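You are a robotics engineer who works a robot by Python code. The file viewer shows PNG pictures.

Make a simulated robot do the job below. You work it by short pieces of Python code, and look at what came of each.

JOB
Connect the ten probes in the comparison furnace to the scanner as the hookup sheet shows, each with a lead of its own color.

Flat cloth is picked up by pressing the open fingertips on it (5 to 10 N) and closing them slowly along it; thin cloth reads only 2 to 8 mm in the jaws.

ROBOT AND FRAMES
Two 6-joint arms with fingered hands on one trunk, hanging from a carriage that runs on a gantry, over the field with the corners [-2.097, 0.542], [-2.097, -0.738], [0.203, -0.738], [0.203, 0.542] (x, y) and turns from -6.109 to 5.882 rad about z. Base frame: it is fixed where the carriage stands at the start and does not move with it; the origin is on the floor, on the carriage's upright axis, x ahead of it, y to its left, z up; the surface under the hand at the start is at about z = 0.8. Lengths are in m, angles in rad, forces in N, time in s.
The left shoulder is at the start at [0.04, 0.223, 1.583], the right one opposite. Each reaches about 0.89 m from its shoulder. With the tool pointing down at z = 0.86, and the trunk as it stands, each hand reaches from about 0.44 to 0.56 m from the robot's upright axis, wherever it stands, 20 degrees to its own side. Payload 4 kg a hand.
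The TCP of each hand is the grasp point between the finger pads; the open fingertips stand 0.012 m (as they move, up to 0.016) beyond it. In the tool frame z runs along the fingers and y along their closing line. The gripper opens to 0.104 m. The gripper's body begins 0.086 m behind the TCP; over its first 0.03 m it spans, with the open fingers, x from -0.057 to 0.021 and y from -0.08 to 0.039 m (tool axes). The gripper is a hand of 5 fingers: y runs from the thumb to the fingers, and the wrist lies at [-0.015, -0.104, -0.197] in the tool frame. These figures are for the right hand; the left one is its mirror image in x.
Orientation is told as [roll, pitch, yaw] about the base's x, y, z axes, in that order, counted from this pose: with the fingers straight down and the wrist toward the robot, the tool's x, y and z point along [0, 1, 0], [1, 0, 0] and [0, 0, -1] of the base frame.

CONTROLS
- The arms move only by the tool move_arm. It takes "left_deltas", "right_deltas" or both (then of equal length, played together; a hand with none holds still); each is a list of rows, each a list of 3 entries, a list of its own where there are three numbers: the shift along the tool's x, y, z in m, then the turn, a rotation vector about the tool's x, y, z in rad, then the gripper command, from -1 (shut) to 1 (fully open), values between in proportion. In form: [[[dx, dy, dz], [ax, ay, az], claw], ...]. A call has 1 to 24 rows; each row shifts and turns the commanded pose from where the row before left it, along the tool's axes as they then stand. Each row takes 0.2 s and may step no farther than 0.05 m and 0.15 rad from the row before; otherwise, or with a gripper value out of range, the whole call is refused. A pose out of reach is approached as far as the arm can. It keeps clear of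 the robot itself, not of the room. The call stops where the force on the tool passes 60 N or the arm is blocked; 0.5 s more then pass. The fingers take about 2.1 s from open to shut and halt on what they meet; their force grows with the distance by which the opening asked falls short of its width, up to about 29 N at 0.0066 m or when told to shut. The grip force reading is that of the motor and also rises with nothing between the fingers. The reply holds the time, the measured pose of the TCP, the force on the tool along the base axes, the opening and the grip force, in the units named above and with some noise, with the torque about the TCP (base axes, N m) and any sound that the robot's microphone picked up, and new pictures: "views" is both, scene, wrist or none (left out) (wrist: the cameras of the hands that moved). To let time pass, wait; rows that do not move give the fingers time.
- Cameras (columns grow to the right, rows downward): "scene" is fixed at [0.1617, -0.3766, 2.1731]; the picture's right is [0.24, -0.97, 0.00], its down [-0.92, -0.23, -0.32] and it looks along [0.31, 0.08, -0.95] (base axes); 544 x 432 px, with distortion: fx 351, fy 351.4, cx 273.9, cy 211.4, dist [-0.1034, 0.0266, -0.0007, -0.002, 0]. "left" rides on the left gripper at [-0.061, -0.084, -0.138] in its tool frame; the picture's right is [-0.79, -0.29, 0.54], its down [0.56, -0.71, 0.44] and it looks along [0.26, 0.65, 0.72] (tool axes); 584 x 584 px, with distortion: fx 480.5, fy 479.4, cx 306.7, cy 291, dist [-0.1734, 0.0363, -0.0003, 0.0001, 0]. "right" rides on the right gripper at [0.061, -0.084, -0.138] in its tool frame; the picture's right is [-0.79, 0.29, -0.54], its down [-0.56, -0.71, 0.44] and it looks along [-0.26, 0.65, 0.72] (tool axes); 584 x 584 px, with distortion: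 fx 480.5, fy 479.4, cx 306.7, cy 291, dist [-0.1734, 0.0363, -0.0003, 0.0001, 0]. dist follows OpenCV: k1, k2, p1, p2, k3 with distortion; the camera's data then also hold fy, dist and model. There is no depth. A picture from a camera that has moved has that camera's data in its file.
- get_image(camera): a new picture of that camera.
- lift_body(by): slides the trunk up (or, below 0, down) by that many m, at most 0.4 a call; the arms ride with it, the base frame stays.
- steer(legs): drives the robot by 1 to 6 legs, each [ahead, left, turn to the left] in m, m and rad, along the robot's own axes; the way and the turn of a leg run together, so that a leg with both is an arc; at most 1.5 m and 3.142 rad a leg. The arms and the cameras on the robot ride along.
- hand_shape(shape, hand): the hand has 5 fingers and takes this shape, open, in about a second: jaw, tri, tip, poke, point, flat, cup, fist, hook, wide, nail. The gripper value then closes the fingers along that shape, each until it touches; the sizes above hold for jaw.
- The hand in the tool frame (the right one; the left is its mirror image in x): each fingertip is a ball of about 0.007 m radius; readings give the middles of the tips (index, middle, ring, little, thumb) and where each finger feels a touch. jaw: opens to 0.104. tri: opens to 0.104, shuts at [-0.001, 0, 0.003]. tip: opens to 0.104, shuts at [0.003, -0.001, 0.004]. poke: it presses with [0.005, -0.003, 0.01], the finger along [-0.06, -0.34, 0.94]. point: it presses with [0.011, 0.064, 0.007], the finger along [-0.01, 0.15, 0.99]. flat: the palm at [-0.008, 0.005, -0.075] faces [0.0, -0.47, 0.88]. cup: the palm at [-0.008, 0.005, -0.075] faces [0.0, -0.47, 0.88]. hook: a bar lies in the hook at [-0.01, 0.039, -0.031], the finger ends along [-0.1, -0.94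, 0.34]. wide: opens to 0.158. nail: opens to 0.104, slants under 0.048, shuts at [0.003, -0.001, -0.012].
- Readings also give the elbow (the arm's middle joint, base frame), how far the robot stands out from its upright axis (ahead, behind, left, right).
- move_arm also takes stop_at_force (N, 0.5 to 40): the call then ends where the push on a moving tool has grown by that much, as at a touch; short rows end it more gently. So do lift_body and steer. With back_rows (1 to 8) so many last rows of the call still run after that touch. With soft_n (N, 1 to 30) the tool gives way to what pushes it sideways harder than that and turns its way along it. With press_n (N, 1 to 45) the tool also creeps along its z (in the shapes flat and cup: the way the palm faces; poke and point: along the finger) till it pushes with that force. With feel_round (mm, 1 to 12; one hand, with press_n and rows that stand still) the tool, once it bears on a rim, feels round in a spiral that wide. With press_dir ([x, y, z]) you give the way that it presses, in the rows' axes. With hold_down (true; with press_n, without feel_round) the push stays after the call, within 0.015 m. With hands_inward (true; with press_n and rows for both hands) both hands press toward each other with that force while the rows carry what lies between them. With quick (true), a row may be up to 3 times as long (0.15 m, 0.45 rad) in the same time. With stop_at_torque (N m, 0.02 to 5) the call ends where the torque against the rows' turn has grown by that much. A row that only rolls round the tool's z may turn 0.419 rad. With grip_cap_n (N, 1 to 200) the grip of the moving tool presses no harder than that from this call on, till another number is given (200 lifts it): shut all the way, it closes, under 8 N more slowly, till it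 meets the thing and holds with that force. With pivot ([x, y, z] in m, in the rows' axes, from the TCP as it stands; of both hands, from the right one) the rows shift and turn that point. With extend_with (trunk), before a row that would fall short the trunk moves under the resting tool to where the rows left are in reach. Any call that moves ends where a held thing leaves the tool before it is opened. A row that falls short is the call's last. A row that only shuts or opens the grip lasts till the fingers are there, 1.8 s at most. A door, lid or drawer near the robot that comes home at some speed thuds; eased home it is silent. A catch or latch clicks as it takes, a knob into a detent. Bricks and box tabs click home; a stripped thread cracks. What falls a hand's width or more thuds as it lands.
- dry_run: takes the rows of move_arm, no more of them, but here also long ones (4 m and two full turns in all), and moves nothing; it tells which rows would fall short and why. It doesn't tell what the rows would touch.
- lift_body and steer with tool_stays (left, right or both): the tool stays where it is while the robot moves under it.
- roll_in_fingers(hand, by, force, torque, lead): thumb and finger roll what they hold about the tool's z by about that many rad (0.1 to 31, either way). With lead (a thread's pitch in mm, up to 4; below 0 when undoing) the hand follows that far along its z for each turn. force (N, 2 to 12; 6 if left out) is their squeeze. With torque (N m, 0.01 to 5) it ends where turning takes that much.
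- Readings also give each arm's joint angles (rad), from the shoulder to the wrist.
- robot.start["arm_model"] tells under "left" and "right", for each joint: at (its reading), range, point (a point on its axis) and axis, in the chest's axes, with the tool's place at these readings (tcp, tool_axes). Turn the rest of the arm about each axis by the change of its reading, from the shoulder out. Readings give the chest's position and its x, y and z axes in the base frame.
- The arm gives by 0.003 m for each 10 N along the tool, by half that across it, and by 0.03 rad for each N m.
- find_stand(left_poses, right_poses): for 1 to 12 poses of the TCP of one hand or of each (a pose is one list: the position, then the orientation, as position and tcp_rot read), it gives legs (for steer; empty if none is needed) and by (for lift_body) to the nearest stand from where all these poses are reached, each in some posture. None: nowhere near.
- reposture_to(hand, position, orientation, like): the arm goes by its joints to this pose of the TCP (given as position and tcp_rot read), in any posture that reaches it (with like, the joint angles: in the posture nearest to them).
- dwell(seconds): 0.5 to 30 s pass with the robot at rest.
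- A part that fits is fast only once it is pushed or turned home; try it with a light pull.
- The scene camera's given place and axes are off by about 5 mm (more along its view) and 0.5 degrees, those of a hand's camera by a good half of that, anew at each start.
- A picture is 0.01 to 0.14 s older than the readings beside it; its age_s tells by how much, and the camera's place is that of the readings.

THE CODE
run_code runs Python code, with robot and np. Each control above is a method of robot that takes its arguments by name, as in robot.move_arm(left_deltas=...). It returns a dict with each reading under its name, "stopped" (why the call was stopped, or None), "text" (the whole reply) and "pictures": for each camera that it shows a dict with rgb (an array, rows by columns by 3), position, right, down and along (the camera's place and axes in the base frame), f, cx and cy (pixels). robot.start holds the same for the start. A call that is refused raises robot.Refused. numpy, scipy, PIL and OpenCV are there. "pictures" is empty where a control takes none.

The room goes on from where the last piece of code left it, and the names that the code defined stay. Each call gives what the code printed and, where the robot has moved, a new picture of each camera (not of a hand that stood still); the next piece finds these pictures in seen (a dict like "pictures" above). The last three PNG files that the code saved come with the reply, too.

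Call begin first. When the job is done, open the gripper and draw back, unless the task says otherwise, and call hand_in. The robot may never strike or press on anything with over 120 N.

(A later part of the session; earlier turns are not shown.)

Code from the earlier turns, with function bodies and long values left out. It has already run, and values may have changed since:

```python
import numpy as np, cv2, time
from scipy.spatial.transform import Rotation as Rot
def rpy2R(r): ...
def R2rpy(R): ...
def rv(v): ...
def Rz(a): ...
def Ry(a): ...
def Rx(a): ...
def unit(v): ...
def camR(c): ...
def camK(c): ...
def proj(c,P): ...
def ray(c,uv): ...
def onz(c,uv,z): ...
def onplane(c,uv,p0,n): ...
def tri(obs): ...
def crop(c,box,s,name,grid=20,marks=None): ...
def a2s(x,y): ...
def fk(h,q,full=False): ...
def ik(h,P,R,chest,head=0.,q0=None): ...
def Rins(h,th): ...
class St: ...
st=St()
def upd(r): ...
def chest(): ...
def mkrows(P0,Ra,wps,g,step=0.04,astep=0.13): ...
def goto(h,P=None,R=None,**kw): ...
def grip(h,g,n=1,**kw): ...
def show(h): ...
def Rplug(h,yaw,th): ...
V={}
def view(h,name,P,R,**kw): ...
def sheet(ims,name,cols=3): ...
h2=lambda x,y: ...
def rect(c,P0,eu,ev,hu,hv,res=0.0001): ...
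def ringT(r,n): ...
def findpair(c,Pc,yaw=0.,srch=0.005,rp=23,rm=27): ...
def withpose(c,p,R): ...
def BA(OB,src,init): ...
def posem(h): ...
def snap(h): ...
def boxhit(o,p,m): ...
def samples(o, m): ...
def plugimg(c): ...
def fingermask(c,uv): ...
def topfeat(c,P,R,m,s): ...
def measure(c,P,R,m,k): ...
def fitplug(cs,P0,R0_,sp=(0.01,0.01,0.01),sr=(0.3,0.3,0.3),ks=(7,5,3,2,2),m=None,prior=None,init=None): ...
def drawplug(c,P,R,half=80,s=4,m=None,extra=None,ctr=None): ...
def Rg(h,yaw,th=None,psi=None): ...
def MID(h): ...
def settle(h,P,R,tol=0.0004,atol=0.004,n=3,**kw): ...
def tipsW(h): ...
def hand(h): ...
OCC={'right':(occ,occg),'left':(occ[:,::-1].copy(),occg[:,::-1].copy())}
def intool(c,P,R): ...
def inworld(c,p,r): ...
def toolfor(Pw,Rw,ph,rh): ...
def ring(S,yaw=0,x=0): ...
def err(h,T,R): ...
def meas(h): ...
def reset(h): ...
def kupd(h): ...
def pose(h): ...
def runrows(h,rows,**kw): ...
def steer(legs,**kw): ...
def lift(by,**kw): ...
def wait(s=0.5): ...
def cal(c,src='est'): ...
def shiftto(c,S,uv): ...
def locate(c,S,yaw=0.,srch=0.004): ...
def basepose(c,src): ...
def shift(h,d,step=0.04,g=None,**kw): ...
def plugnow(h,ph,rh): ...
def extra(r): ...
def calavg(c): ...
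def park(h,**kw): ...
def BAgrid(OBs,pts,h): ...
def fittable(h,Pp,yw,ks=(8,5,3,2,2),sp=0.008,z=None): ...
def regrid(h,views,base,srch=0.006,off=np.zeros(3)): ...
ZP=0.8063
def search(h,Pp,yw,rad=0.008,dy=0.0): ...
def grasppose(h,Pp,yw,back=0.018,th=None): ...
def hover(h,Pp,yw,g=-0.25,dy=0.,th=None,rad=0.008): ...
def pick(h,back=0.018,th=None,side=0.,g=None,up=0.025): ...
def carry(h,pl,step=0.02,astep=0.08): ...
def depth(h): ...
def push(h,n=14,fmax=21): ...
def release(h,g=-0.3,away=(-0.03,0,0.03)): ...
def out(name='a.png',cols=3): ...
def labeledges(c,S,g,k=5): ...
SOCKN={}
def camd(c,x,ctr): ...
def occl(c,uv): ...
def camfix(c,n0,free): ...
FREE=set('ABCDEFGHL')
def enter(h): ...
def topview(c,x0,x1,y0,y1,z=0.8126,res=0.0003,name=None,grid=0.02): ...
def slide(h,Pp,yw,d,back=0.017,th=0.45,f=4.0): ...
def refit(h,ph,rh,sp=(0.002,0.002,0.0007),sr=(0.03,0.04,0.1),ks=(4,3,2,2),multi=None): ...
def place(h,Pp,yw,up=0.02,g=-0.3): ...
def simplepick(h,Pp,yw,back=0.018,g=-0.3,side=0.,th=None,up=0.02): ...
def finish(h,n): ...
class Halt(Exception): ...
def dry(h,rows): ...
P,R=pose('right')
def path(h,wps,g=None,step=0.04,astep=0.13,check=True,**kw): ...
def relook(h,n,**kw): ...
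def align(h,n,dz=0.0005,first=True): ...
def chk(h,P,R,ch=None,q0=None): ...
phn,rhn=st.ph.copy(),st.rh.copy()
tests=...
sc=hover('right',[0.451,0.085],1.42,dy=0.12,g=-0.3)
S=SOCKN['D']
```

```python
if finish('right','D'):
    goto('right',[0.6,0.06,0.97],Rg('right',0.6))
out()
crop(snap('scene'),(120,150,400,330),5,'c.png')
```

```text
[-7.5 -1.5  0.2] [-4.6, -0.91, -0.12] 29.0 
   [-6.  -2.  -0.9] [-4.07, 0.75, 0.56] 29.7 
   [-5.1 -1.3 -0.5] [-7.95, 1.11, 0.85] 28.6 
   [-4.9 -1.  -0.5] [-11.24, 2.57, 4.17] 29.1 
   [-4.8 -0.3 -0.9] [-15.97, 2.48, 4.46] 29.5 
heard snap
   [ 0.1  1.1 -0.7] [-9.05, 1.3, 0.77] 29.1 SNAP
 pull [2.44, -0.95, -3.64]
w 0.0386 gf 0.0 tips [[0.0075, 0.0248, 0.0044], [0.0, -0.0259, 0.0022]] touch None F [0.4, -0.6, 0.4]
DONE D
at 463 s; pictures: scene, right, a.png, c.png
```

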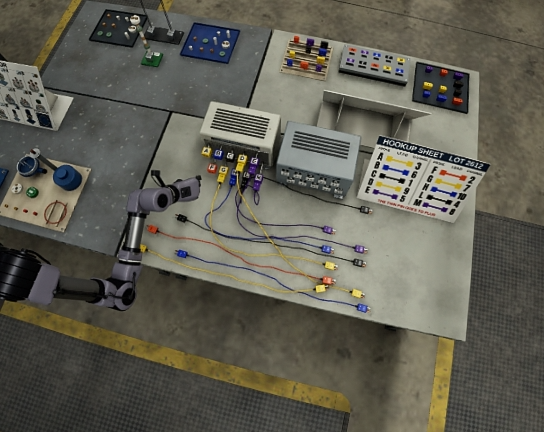

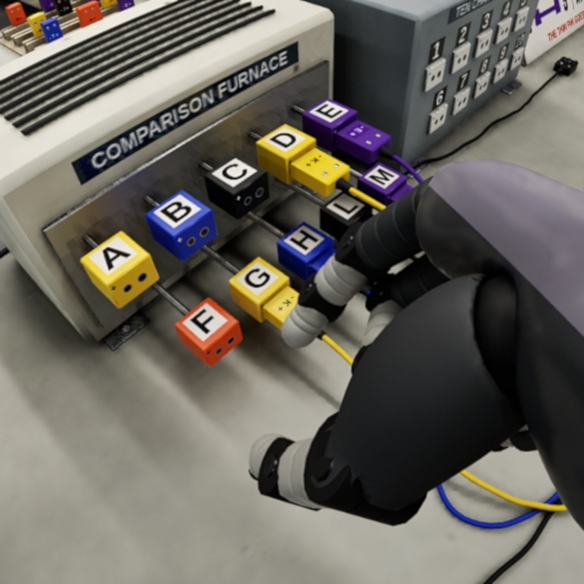

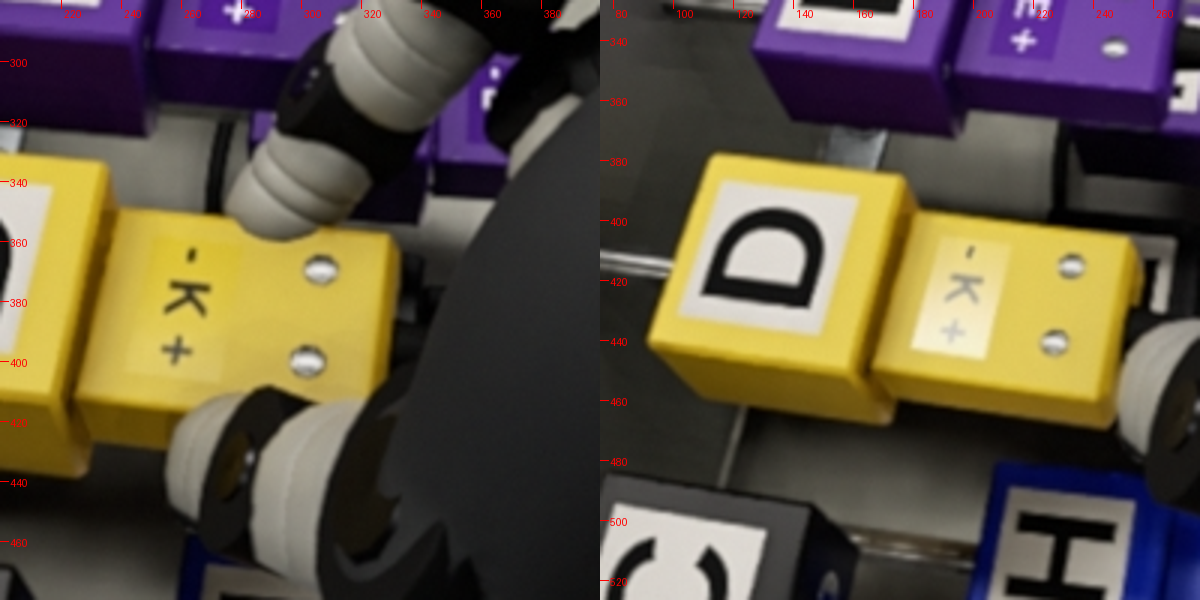

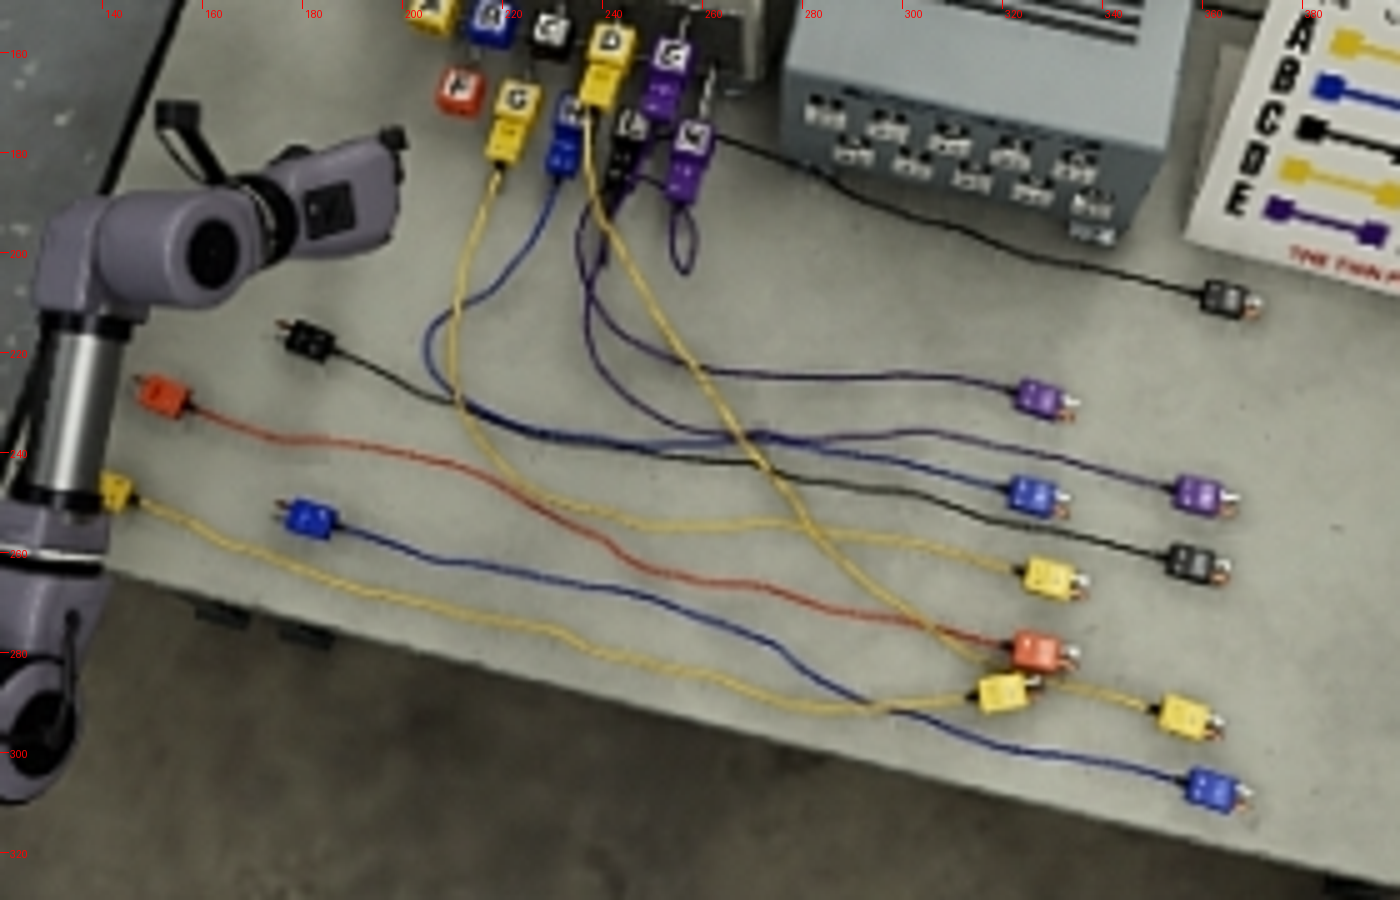

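```python
sc=hover('right',[0.492,0.118],1.5,dy=0.15,g=-0.28)
S=SOCKN['C']
if sc>70 and pick('right') and st.inl>0.7:
    carry('right',[([0.50,0.10,0.87],1.4),([0.56,0.03,0.93],1.0)]); print(wait()['right_mean force'])
    carry('right',[([0.61,-0.02,0.95],0.5),(S+[-0.08,0.01,0.03],0.1)]); print(wait()['right_mean force'])
    align('right','C')
    if enter('right') and finish('right','C'): goto('right',[0.6,0.09,0.97],Rg('right',0.6))
out()
crop(snap('scene'),(120,150,400,330),5,'c.png')
```

```text
search [0.4933 0.1151 0.8063] 1.445 score 90 inl 0.93 2
 table fit [0.4941 0.1153 0.8063] [ 0.    -0.     1.448] inl 0.94 69 2
STOPPED: stopped in row 7 (right hand): the force on the tool changed by as much as was asked; the commanded pose now lies on the row's line, as far along as the tool got
 tips z [0.8086 0.8114] [[0.0039, 0.026, 0.0116], None, None, None, None]
 inhand d [-0.5  2.1  0.1] [0.2 0.1 1.7] inl 0.98 65
w 0.0195 gf 12.5 tips [[0.0068, 0.0135, 0.0037], [-0.0007, -0.0203, 0.0027]] touch [[0.0064, 0.0098, 0.0038], None, None, None, [-0.0002, -0.0157, 0.0025]] F [0.4, 0.0, -0.2]
 inhand d [ 0.1 -0.2  0.1] [ 0.  -0.3 -0.7] inl 0.99 67
[-0.26, -0.08, 0.19]
[0.07, -0.02, -0.29]
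 inhand [ 0.1 -0.2  0.1] [ 0.1 -1.  -1.3] inl 0.85 55 camfix [ 0.6  0.3 -1.1] [-0.1  0.5 -0. ] labels 8 holes 4 med 0.09
 inhand [ 0.5 -0.9 -0. ] [ 0.2 -0.2 -3. ] inl 0.70 57 camfix [ 0.8  0.  -0.2] [-0.2  0.6 -0.1] labels 6 holes 2 med 0.09
   tip to hole [ 6.8  1.1 -0.2] [ 0.   0.9 -1.8]
 inhand [ 0.6 -1.   0.1] [ 0.3 -1.3 -2.6] inl 0.70 56 camfix [ 1.3  0.5 -0.1] [-0.2  0.6 -0.1] labels 6 holes 2 med 0.08
   tip to hole [ 6.  -0.2 -0.4] [ 0.2 -0.1 -1.6]
 inhand d [-1.4 -0.1  0.1] [0.7 0.4 3.7] inl 0.63 51
 entered [-9.3  0.5  0.6] [-1.01, -2.13, -0.39] seen [-10.7   0.5   0.7]
   [-8.4  0.6  1.6] [-3.52, -2.41, -0.41] 29.5 
   [-7.1  0.5  1.3] [-3.34, -1.02, 0.17] 29.2 
   [-5.5 -0.2  1.5] [-3.68, -0.32, -0.01] 29.2 
   [-4.4  0.3  1. ] [-5.23, -0.45, -0.67] 28.6 
   [-3.1 -0.4  0.5] [-8.42, 1.0, 0.94] 28.3 
   [-2.6 -0.2  0.8] [-10.11, 1.05, 1.04] 28.6 
   [-1.3 -1.2 -0.1] [-12.74, -0.07, 1.39] 29.0 
heard snap
   [ 1.3 -0.5  0.5] [-10.12, -0.1, 0.42] 28.8 SNAP
 pull [3.39, -0.17, -2.73]
w 0.0368 gf 0.1 tips [[0.008, 0.0241, 0.0039], [0.0003, -0.0255, 0.0024]] touch [[0.006, 0.0353, -0.0009], None, None, None, None] F [-0.3, 0.0, 0.4]
DONE C
at 509 s; pictures: scene, right, a.png, c.png
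```

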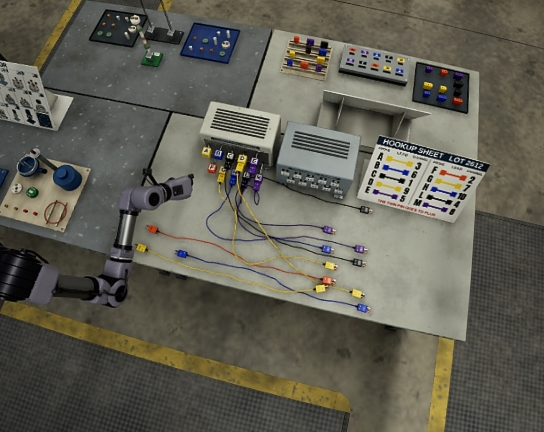

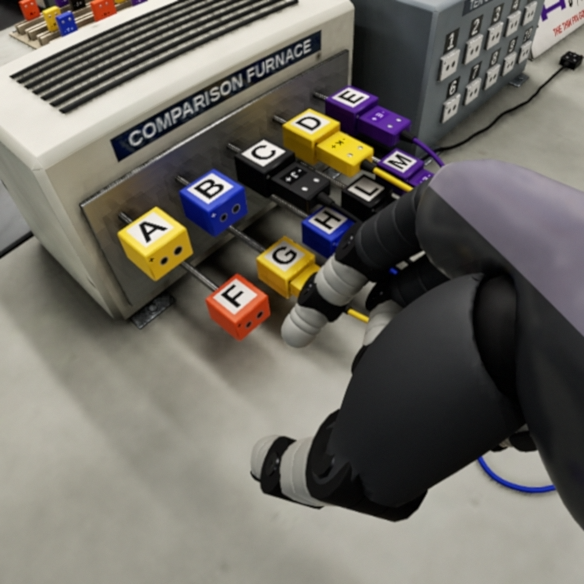

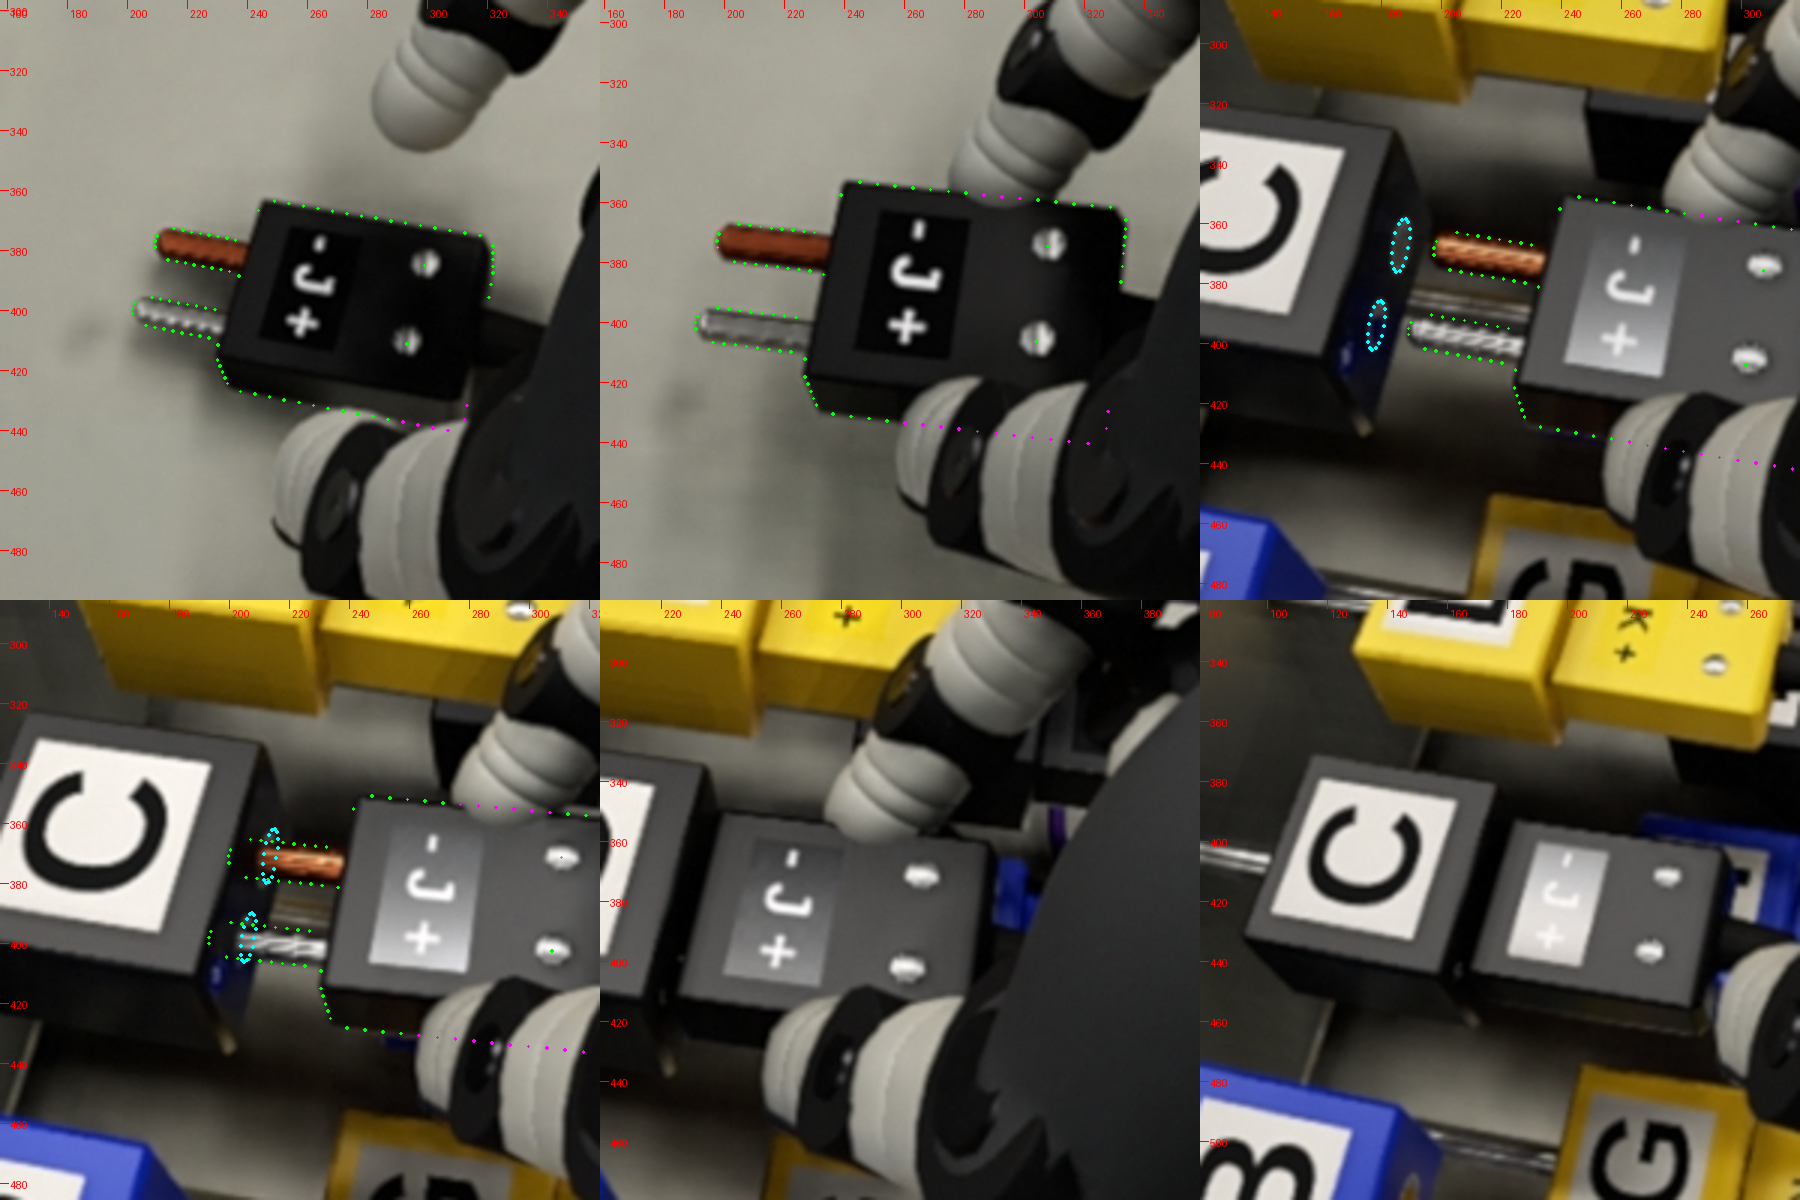

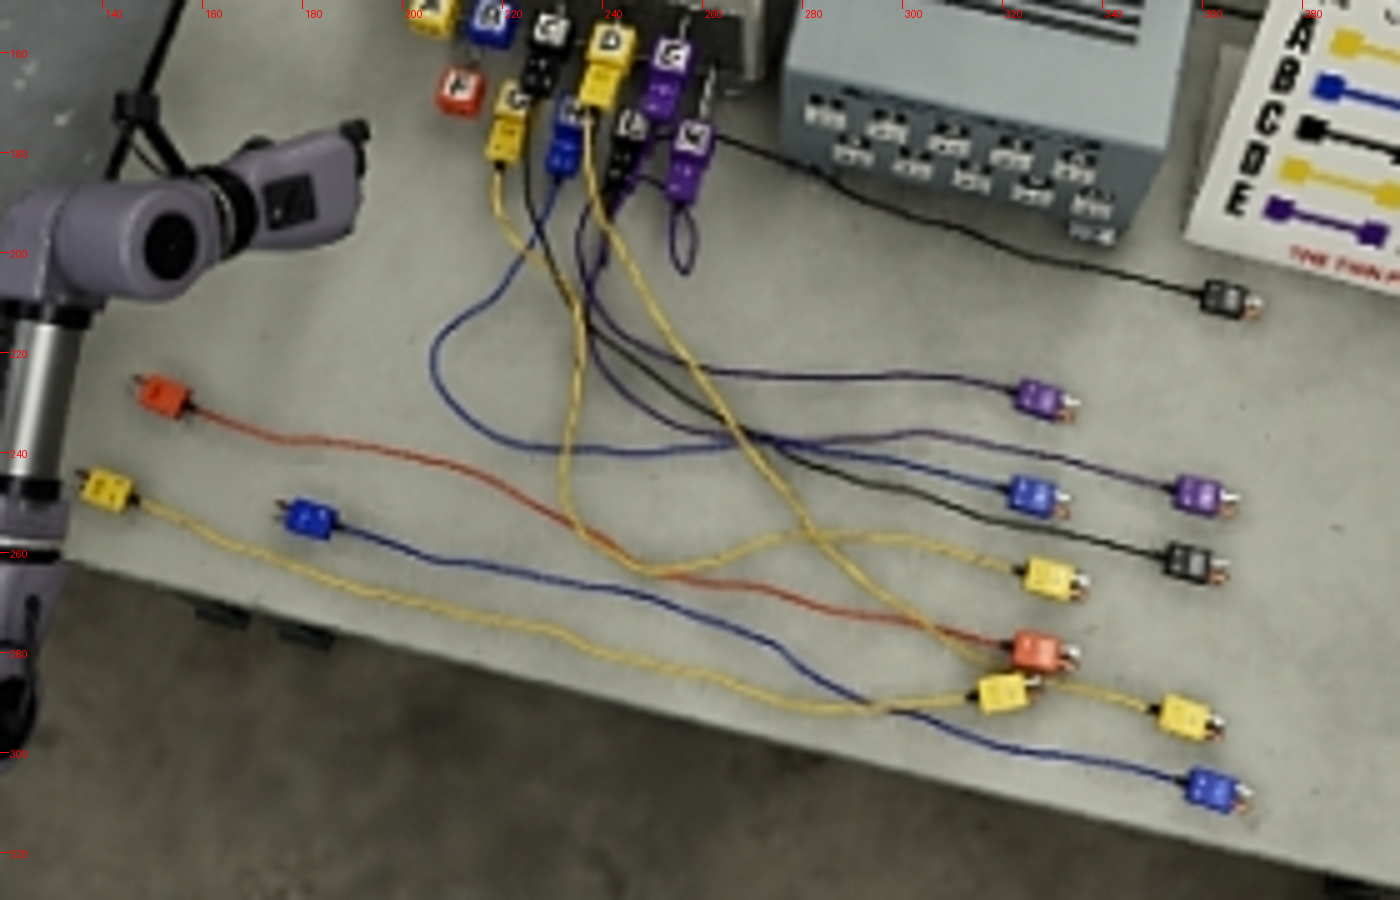

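```python
def finish(h,n,g=-0.37):
    ok=push(h)
    if ok: release(h,g=g); FREE.discard(n); print('DONE',n)
    return ok
sc=hover('right',[0.42,0.215],1.42,dy=0.15,g=-0.25)
S=SOCKN['F']
if sc>70 and pick('right') and st.inl>0.7:
    carry('right',[([0.44,0.19,0.87],1.4),([0.54,0.10,0.90],0.9),(S+[-0.07,0.01,0.03],0.15)]); print(wait()['right_mean force'])
    align('right','F')
    if enter('right') and finish('right','F'): goto('right',[0.6,0.11,0.95],Rg('right',0.6))
out()
crop(snap('scene'),(120,150,400,330),5,'c.png')
```

```text
search [0.4211 0.2181 0.8063] 1.433 score 101 inl 0.98 2
 table fit [0.4207 0.2177 0.8063] [0.    0.    1.433] inl 0.93 67 2
STOPPED: stopped in row 7 (right hand): the force on the tool changed by as much as was asked; the commanded pose now lies on the row's line, as far along as the tool got
 tips z [0.8075 0.8102] [[0.0041, 0.0268, 0.0121], None, None, None, None]
 inhand d [0.2 0.1 0.1] [0.6 0.4 3. ] inl 0.98 60
w 0.0189 gf 13.2 tips [[0.0065, 0.0153, 0.0037], [0.0004, -0.0189, 0.0029]] touch [[0.0065, 0.0111, 0.004], None, None, None, [0.001, -0.0141, 0.0028]] F [-0.1, 0.6, -0.8]
 inhand d [ 0.4 -0.9  0.1] [ 0.5 -0.5 -1.3] inl 0.95 66
[0.14, 0.05, -0.31]
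 inhand [-0.2  0.3  0.1] [ 0.2 -0.   0.5] inl 0.93 61 camfix [-0.   0.2 -0.3] [-0.2  0.4  0.2] labels 6 holes 2 med 0.07
 inhand [-0.2  0.3  0.1] [ 0.2 -0.   0.6] inl 0.95 56 camfix [-0.   0.3 -0.4] [-0.2  0.4  0.1] labels 6 holes 4 med 0.09
   tip to hole [ 7.6 -0.3  0.4] [0.1 0.1 0.1]
 inhand d [-1.1  0.3  0.1] [ 0.5 -0.4  2.6] inl 0.87 53
 entered [-9.3  0.4  0.4] [-2.78, -1.41, -0.01] seen [-10.4   0.6   0.5]
   [-9.6  0.2  1.3] [-4.63, -1.08, 0.22] 29.2 
   [-6.7  0.6  2.1] [-3.51, -0.81, 0.28] 29.5 
   [-5.2  0.7  1.5] [-5.61, 0.27, 0.64] 29.1 
   [-4.4  0.7 -0.1] [-7.69, 0.52, 1.01] 29.2 
   [-3.5 -0.1 -0.5] [-10.58, 1.73, 1.87] 29.1 
   [-2.9 -0.2 -0.5] [-12.21, 2.38, 3.35] 29.1 
   [-1.2  0.5  0.7] [-14.94, 1.87, 3.73] 29.4 
heard snap
   [1.2 0.9 0.8] [-11.87, 0.15, 1.66] 28.8 SNAP
 pull [4.76, 0.25, -2.7]
w 0.0349 gf 0.0 tips [[0.0083, 0.0229, 0.0047], [-0.0002, -0.0243, 0.0031]] touch None F [-0.3, -0.1, -0.1]
DONE F
at 554 s; pictures: scene, right, a.png, c.png
```

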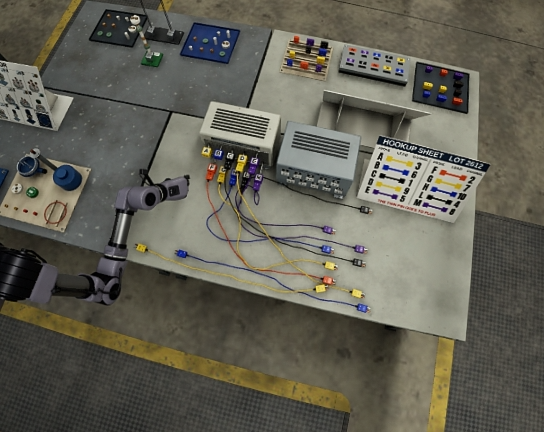

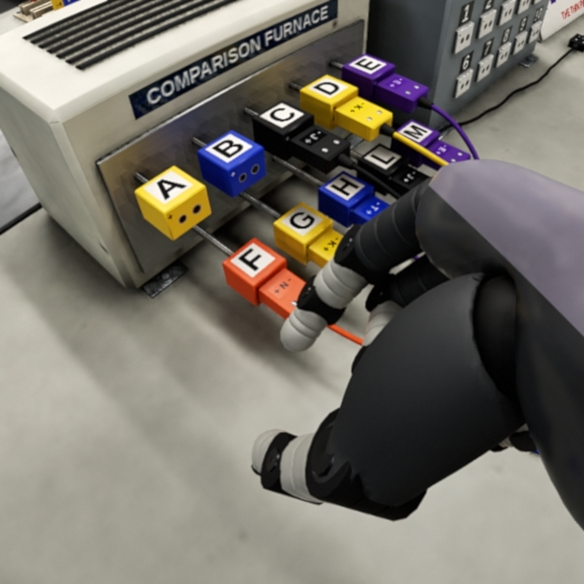

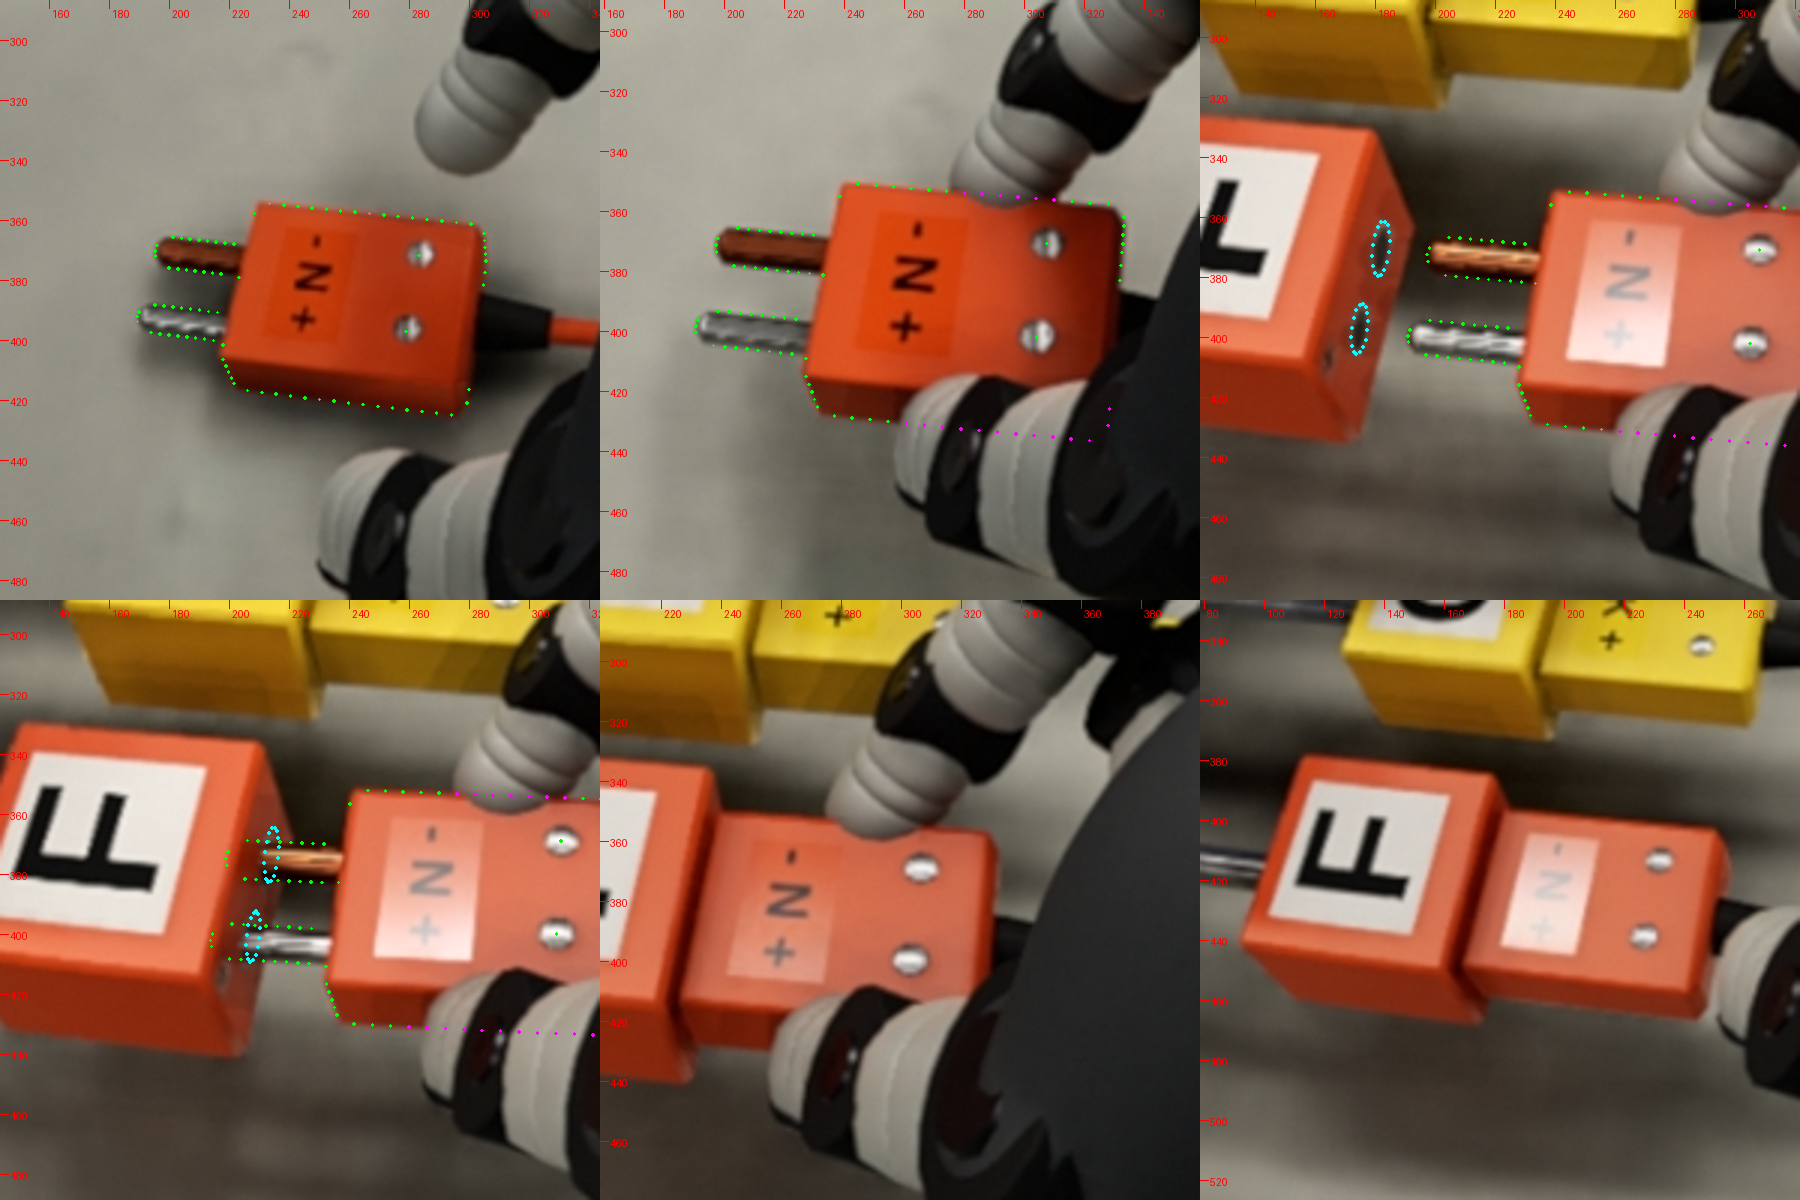

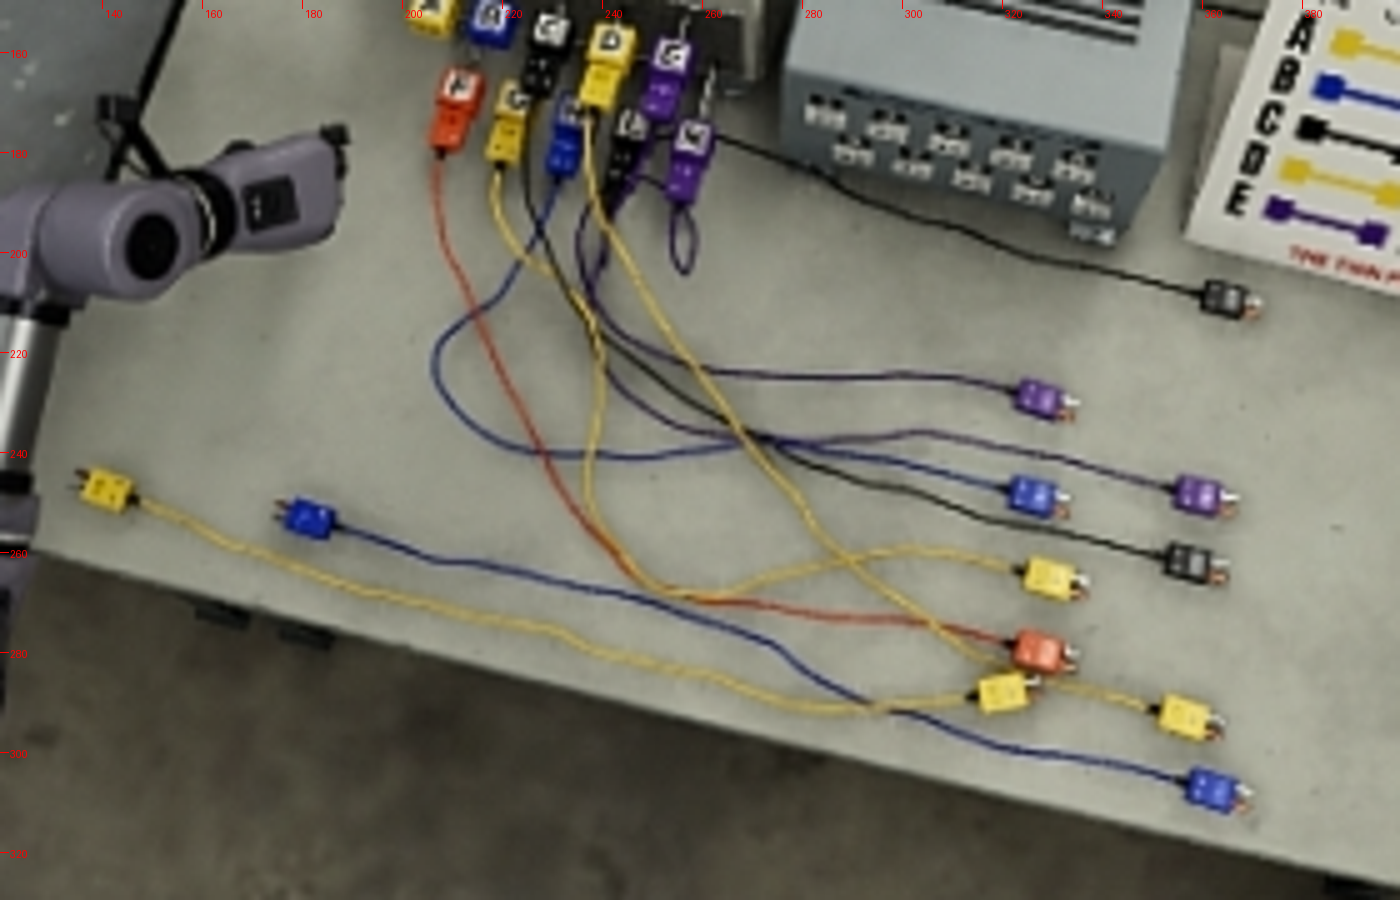

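```python
Mx=np.diag([-1.,1,1]); My=np.diag([1.,-1,1])
phl,rhl=Mx@phn, Mx@rhn@My
tests=[([0.32,-0.70,ZP],-1.6),([0.32,-0.70,0.88],-1.6),([0.35,-0.53,ZP],-1.5),([0.35,-0.53,0.88],-1.5),([0.59,-0.5,ZP],-1.6),([0.54,-0.65,ZP],-1.6),([0.54,-0.65,0.89],-1.6),([0.735,-0.295,0.843],0),([0.735,-0.27,0.903],0),([0.735,-0.495,0.843],0),([0.735,-0.47,0.903],0),([0.62,-0.5,0.92],0),([0.5,-0.45,0.93],-0.8)]
for ch in [(0.1,-0.735,1.40,0),(0.1,-0.735,1.40,-0.3),(0.05,-0.735,1.40,-0.3),(0.05,-0.735,1.40,-0.5),(0.0,-0.735,1.40,-0.5),(0.0,-0.735,1.40,-0.7),(-0.05,-0.735,1.40,-0.7)]:
    o=[chk('left',*toolfor(p,Rz(y),phl,rhl),ch=ch,q0=[0,0.4,0,1.6,0,-0.9,1]) for p,y in tests]
    print(ch,' '.join('%.3f/%.2f/%.1f'%(a[0],a[1],a[2][1]) for a in o))
```

```text
(0.1, -0.735, 1.4, 0) 0.005/0.00/-0.4 0.025/0.00/-0.4 0.000/0.46/0.2 0.000/0.29/0.2 0.000/0.60/0.2 0.000/0.21/-0.2 0.000/0.15/-0.2 0.000/0.50/0.1 0.000/0.55/0.1 0.000/0.18/-0.2 0.000/0.18/-0.2 0.000/0.02/-0.4 0.000/0.39/0.1
(0.1, -0.735, 1.4, -0.3) 0.000/0.04/-0.4 0.012/0.00/-0.4 0.000/0.21/0.2 0.000/0.06/0.3 0.000/0.82/0.5 0.000/0.45/0.1 0.000/0.46/0.1 0.000/0.57/0.4 0.000/0.64/0.5 0.000/0.41/0.0 0.000/0.46/0.1 0.000/0.29/-0.1 0.000/0.32/0.5
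(0.05, -0.735, 1.4, -0.3) 0.000/0.10/-0.3 0.003/0.00/-0.4 0.000/0.32/0.3 0.000/0.18/0.4 0.000/0.89/0.5 0.000/0.49/0.1 0.000/0.51/0.1 0.000/0.58/0.4 0.000/0.70/0.5 0.000/0.44/0.0 0.000/0.49/0.1 0.000/0.35/-0.1 0.000/0.40/0.5
(0.05, -0.735, 1.4, -0.5) 0.000/0.15/-0.2 0.000/0.04/-0.4 0.011/0.00/0.5 0.011/0.00/0.6 0.000/0.69/0.7 0.000/0.65/0.2 0.000/0.51/0.3 0.000/0.43/0.6 0.000/0.44/0.7 0.000/0.41/0.2 0.000/0.52/0.3 0.000/0.36/0.2 0.000/0.10/0.8
(0.0, -0.735, 1.4, -0.5) 0.000/0.24/-0.2 0.000/0.17/-0.2 0.005/0.00/0.6 0.000/0.05/0.7 0.000/0.86/0.7 0.000/0.70/0.3 0.000/0.61/0.4 0.000/0.49/0.6 0.000/0.56/0.7 0.000/0.39/0.2 0.000/0.53/0.3 0.000/0.39/0.2 0.000/0.23/0.8
(0.0, -0.735, 1.4, -0.7) 0.000/0.30/-0.1 0.000/0.20/-0.1 0.020/0.00/0.5 0.037/0.00/0.6 0.000/0.53/0.8 0.000/0.64/0.5 0.000/0.48/0.7 0.000/0.30/0.8 0.000/0.22/0.9 0.000/0.30/0.4 0.000/0.35/0.6 0.000/0.25/0.5 0.023/0.00/0.9
(-0.05, -0.735, 1.4, -0.7) 0.000/0.40/0.0 0.000/0.30/0.0 0.016/0.00/0.6 0.022/0.00/0.7 0.000/0.70/0.8 0.000/0.77/0.5 0.000/0.61/0.7 0.000/0.43/0.7 0.000/0.44/0.9 0.000/0.33/0.4 0.000/0.41/0.6 0.000/0.30/0.5 0.024/0.00/1.0
at 554 s; pictures: none, as the robot has not moved
```

```python
def stand(x,y,hd1):
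    ch,hd=chest(); d=Rz(-hd)@(np.array([x,y,0])-ch); legs=[[float(d[0]),float(d[1]),0.]]
    if abs(hd1-hd)>0.02: legs.append([0.,0.,float(hd1-hd)])
    r=steer(legs); ch,hd=chest(); print('stand',ch,round(hd,3),extra(r))
goto('right',[0.62,0.13,1.1],rpy2R([0,-0.3,0])); park('right')
stand(0.02,-0.73,-0.4)
ch,hd=chest()
goto('left',[0.62,-0.62,1.12],Rz(hd)@rpy2R([0,-0.3,0]))
view('left','s0',[0.6,-0.66,1.02],rpy2R([0,-0.25,-0.5]))
view('left','s1',[0.6,-0.42,0.95],rpy2R([0,-0.2,-0.1]))
sheet([V['s0'],V['s1']],'a.png',2)
crop(snap('scene'),(120,120,440,330),4,'c.png')
```

```text
stand [ 0.0172 -0.735   1.4026] -0.403 []
at 572 s; pictures: scene, right, left, a.png, c.png
```

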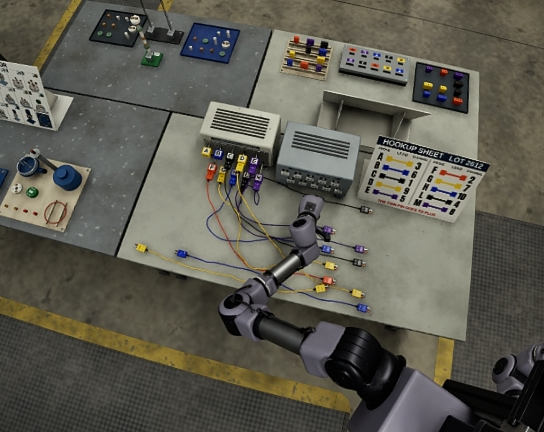

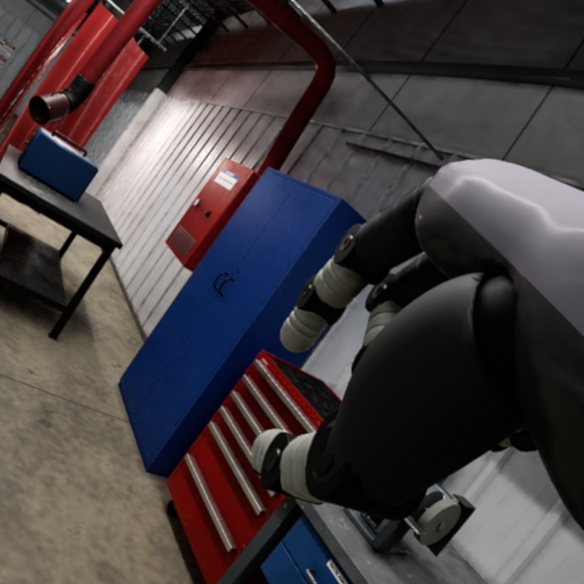

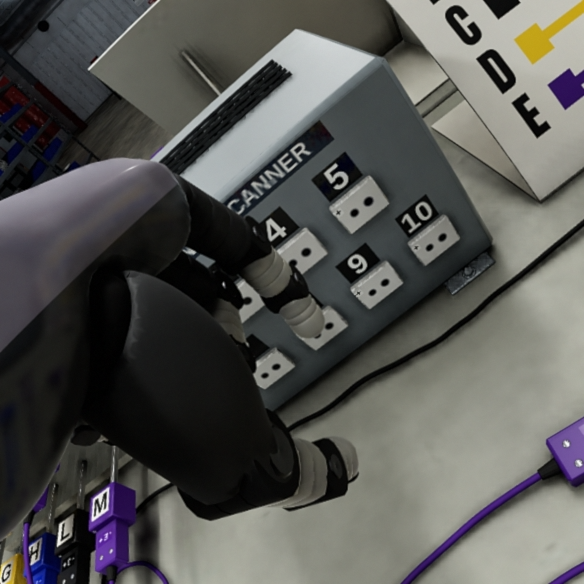

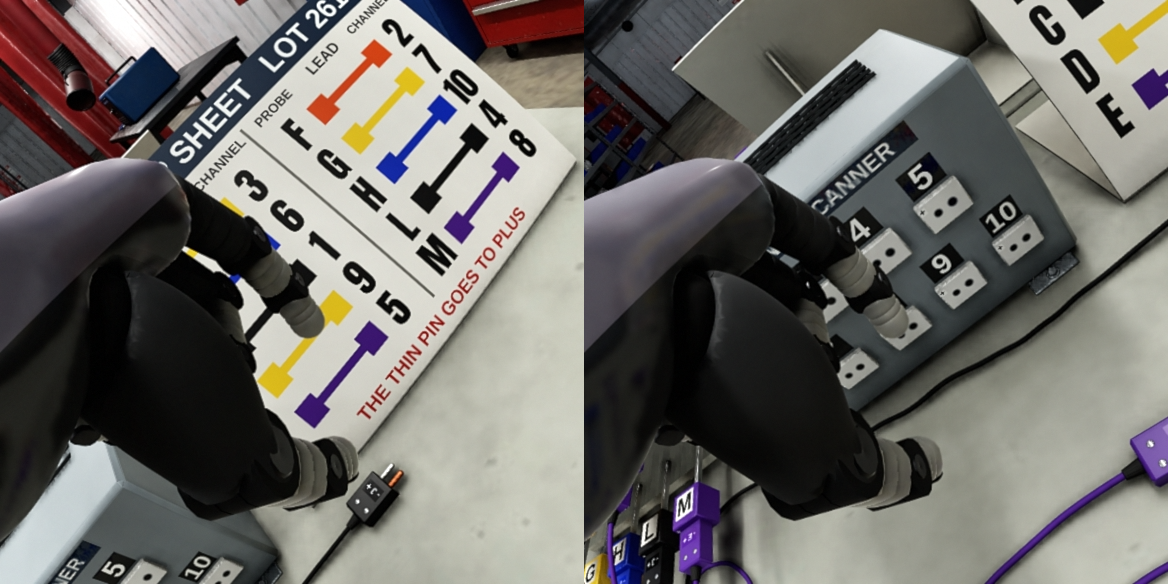

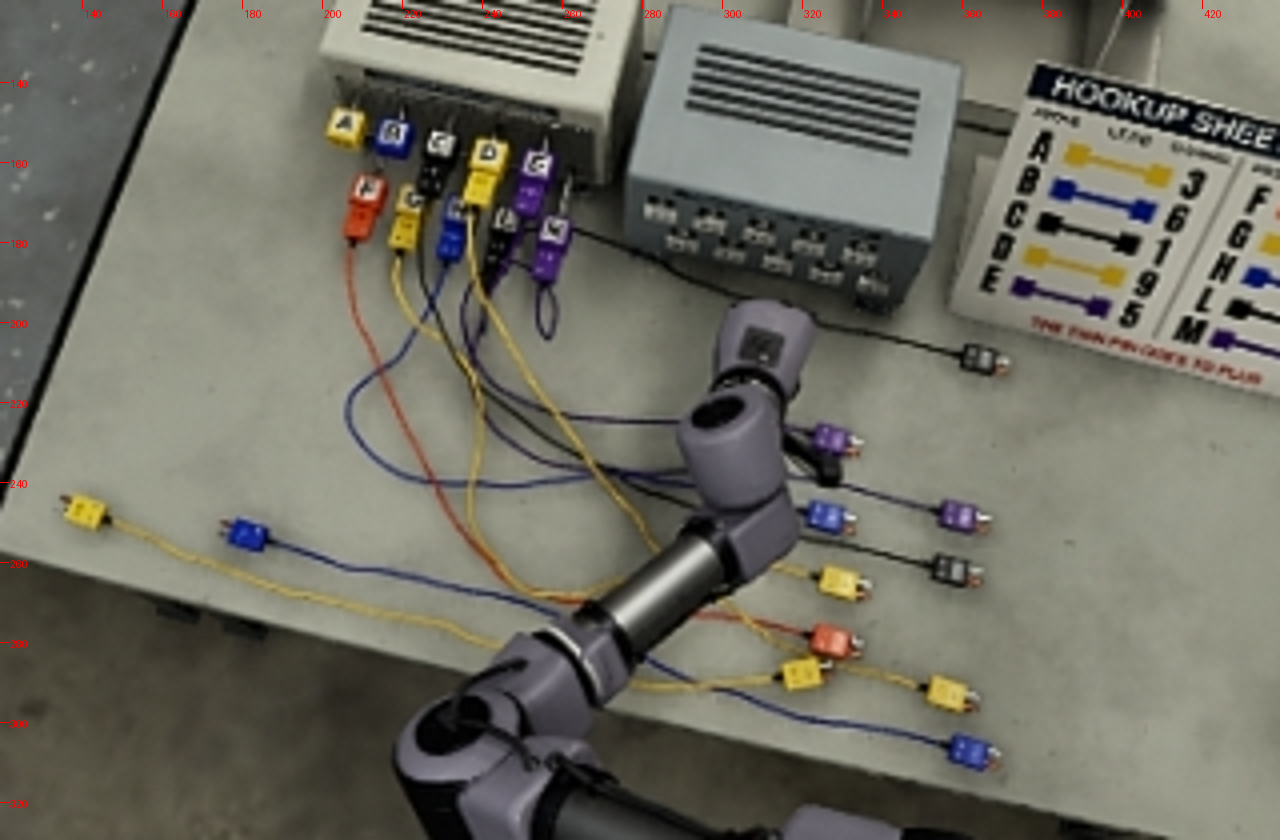

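```python
cands={'s2':([0.62,-0.30,0.90],rpy2R([0,-0.15,0])),
's3':([0.63,-0.27,0.91],Rplug('left',-0.9,0.6)),
's4':([0.63,-0.36,0.92],Rplug('left',-0.4,0.8)),
's5':([0.64,-0.45,0.92],Rplug('left',-0.2,0.8)),
's6':([0.66,-0.40,0.90],Rplug('left',-0.7,0.6))}
for k,(P,R) in cands.items():
    print(k,chk('left',P,R)); view('left',k,P,R)
SCAN={}
for i in range(5):
    SCAN[str(i+1)]=np.array([0.738,-0.270-0.05*i,0.904]); SCAN[str(i+6)]=np.array([0.738,-0.295-0.05*i,0.844])
sheet([crop(cal(V[k]),(0,0,584,584),1,None,grid=0,marks=proj(cal(V[k]),list(SCAN.values()))) for k in ['s1']+list(cands)],'a.png')
```

```text
s2 (0.0, 0.71, array([-0.44,  0.94,  0.  ,  1.48,  0.32, -0.38,  0.85]))
s3 (0.0, 0.66, array([-0.49,  0.96,  0.  ,  1.33,  0.2 , -0.18,  1.86]))
s4 (0.0, 0.45, array([-0.37,  0.64,  0.  ,  1.55, -0.46, -0.72,  2.55]))
s5 (0.0, 0.58, array([-0.14,  0.31,  0.  ,  1.55, -0.66, -1.01,  2.42]))
s6 (0.0, 0.94, array([-0.21,  0.61,  0.  ,  1.5 , -0.11, -0.68,  1.87]))
at 583 s; pictures: scene, left, a.png
```

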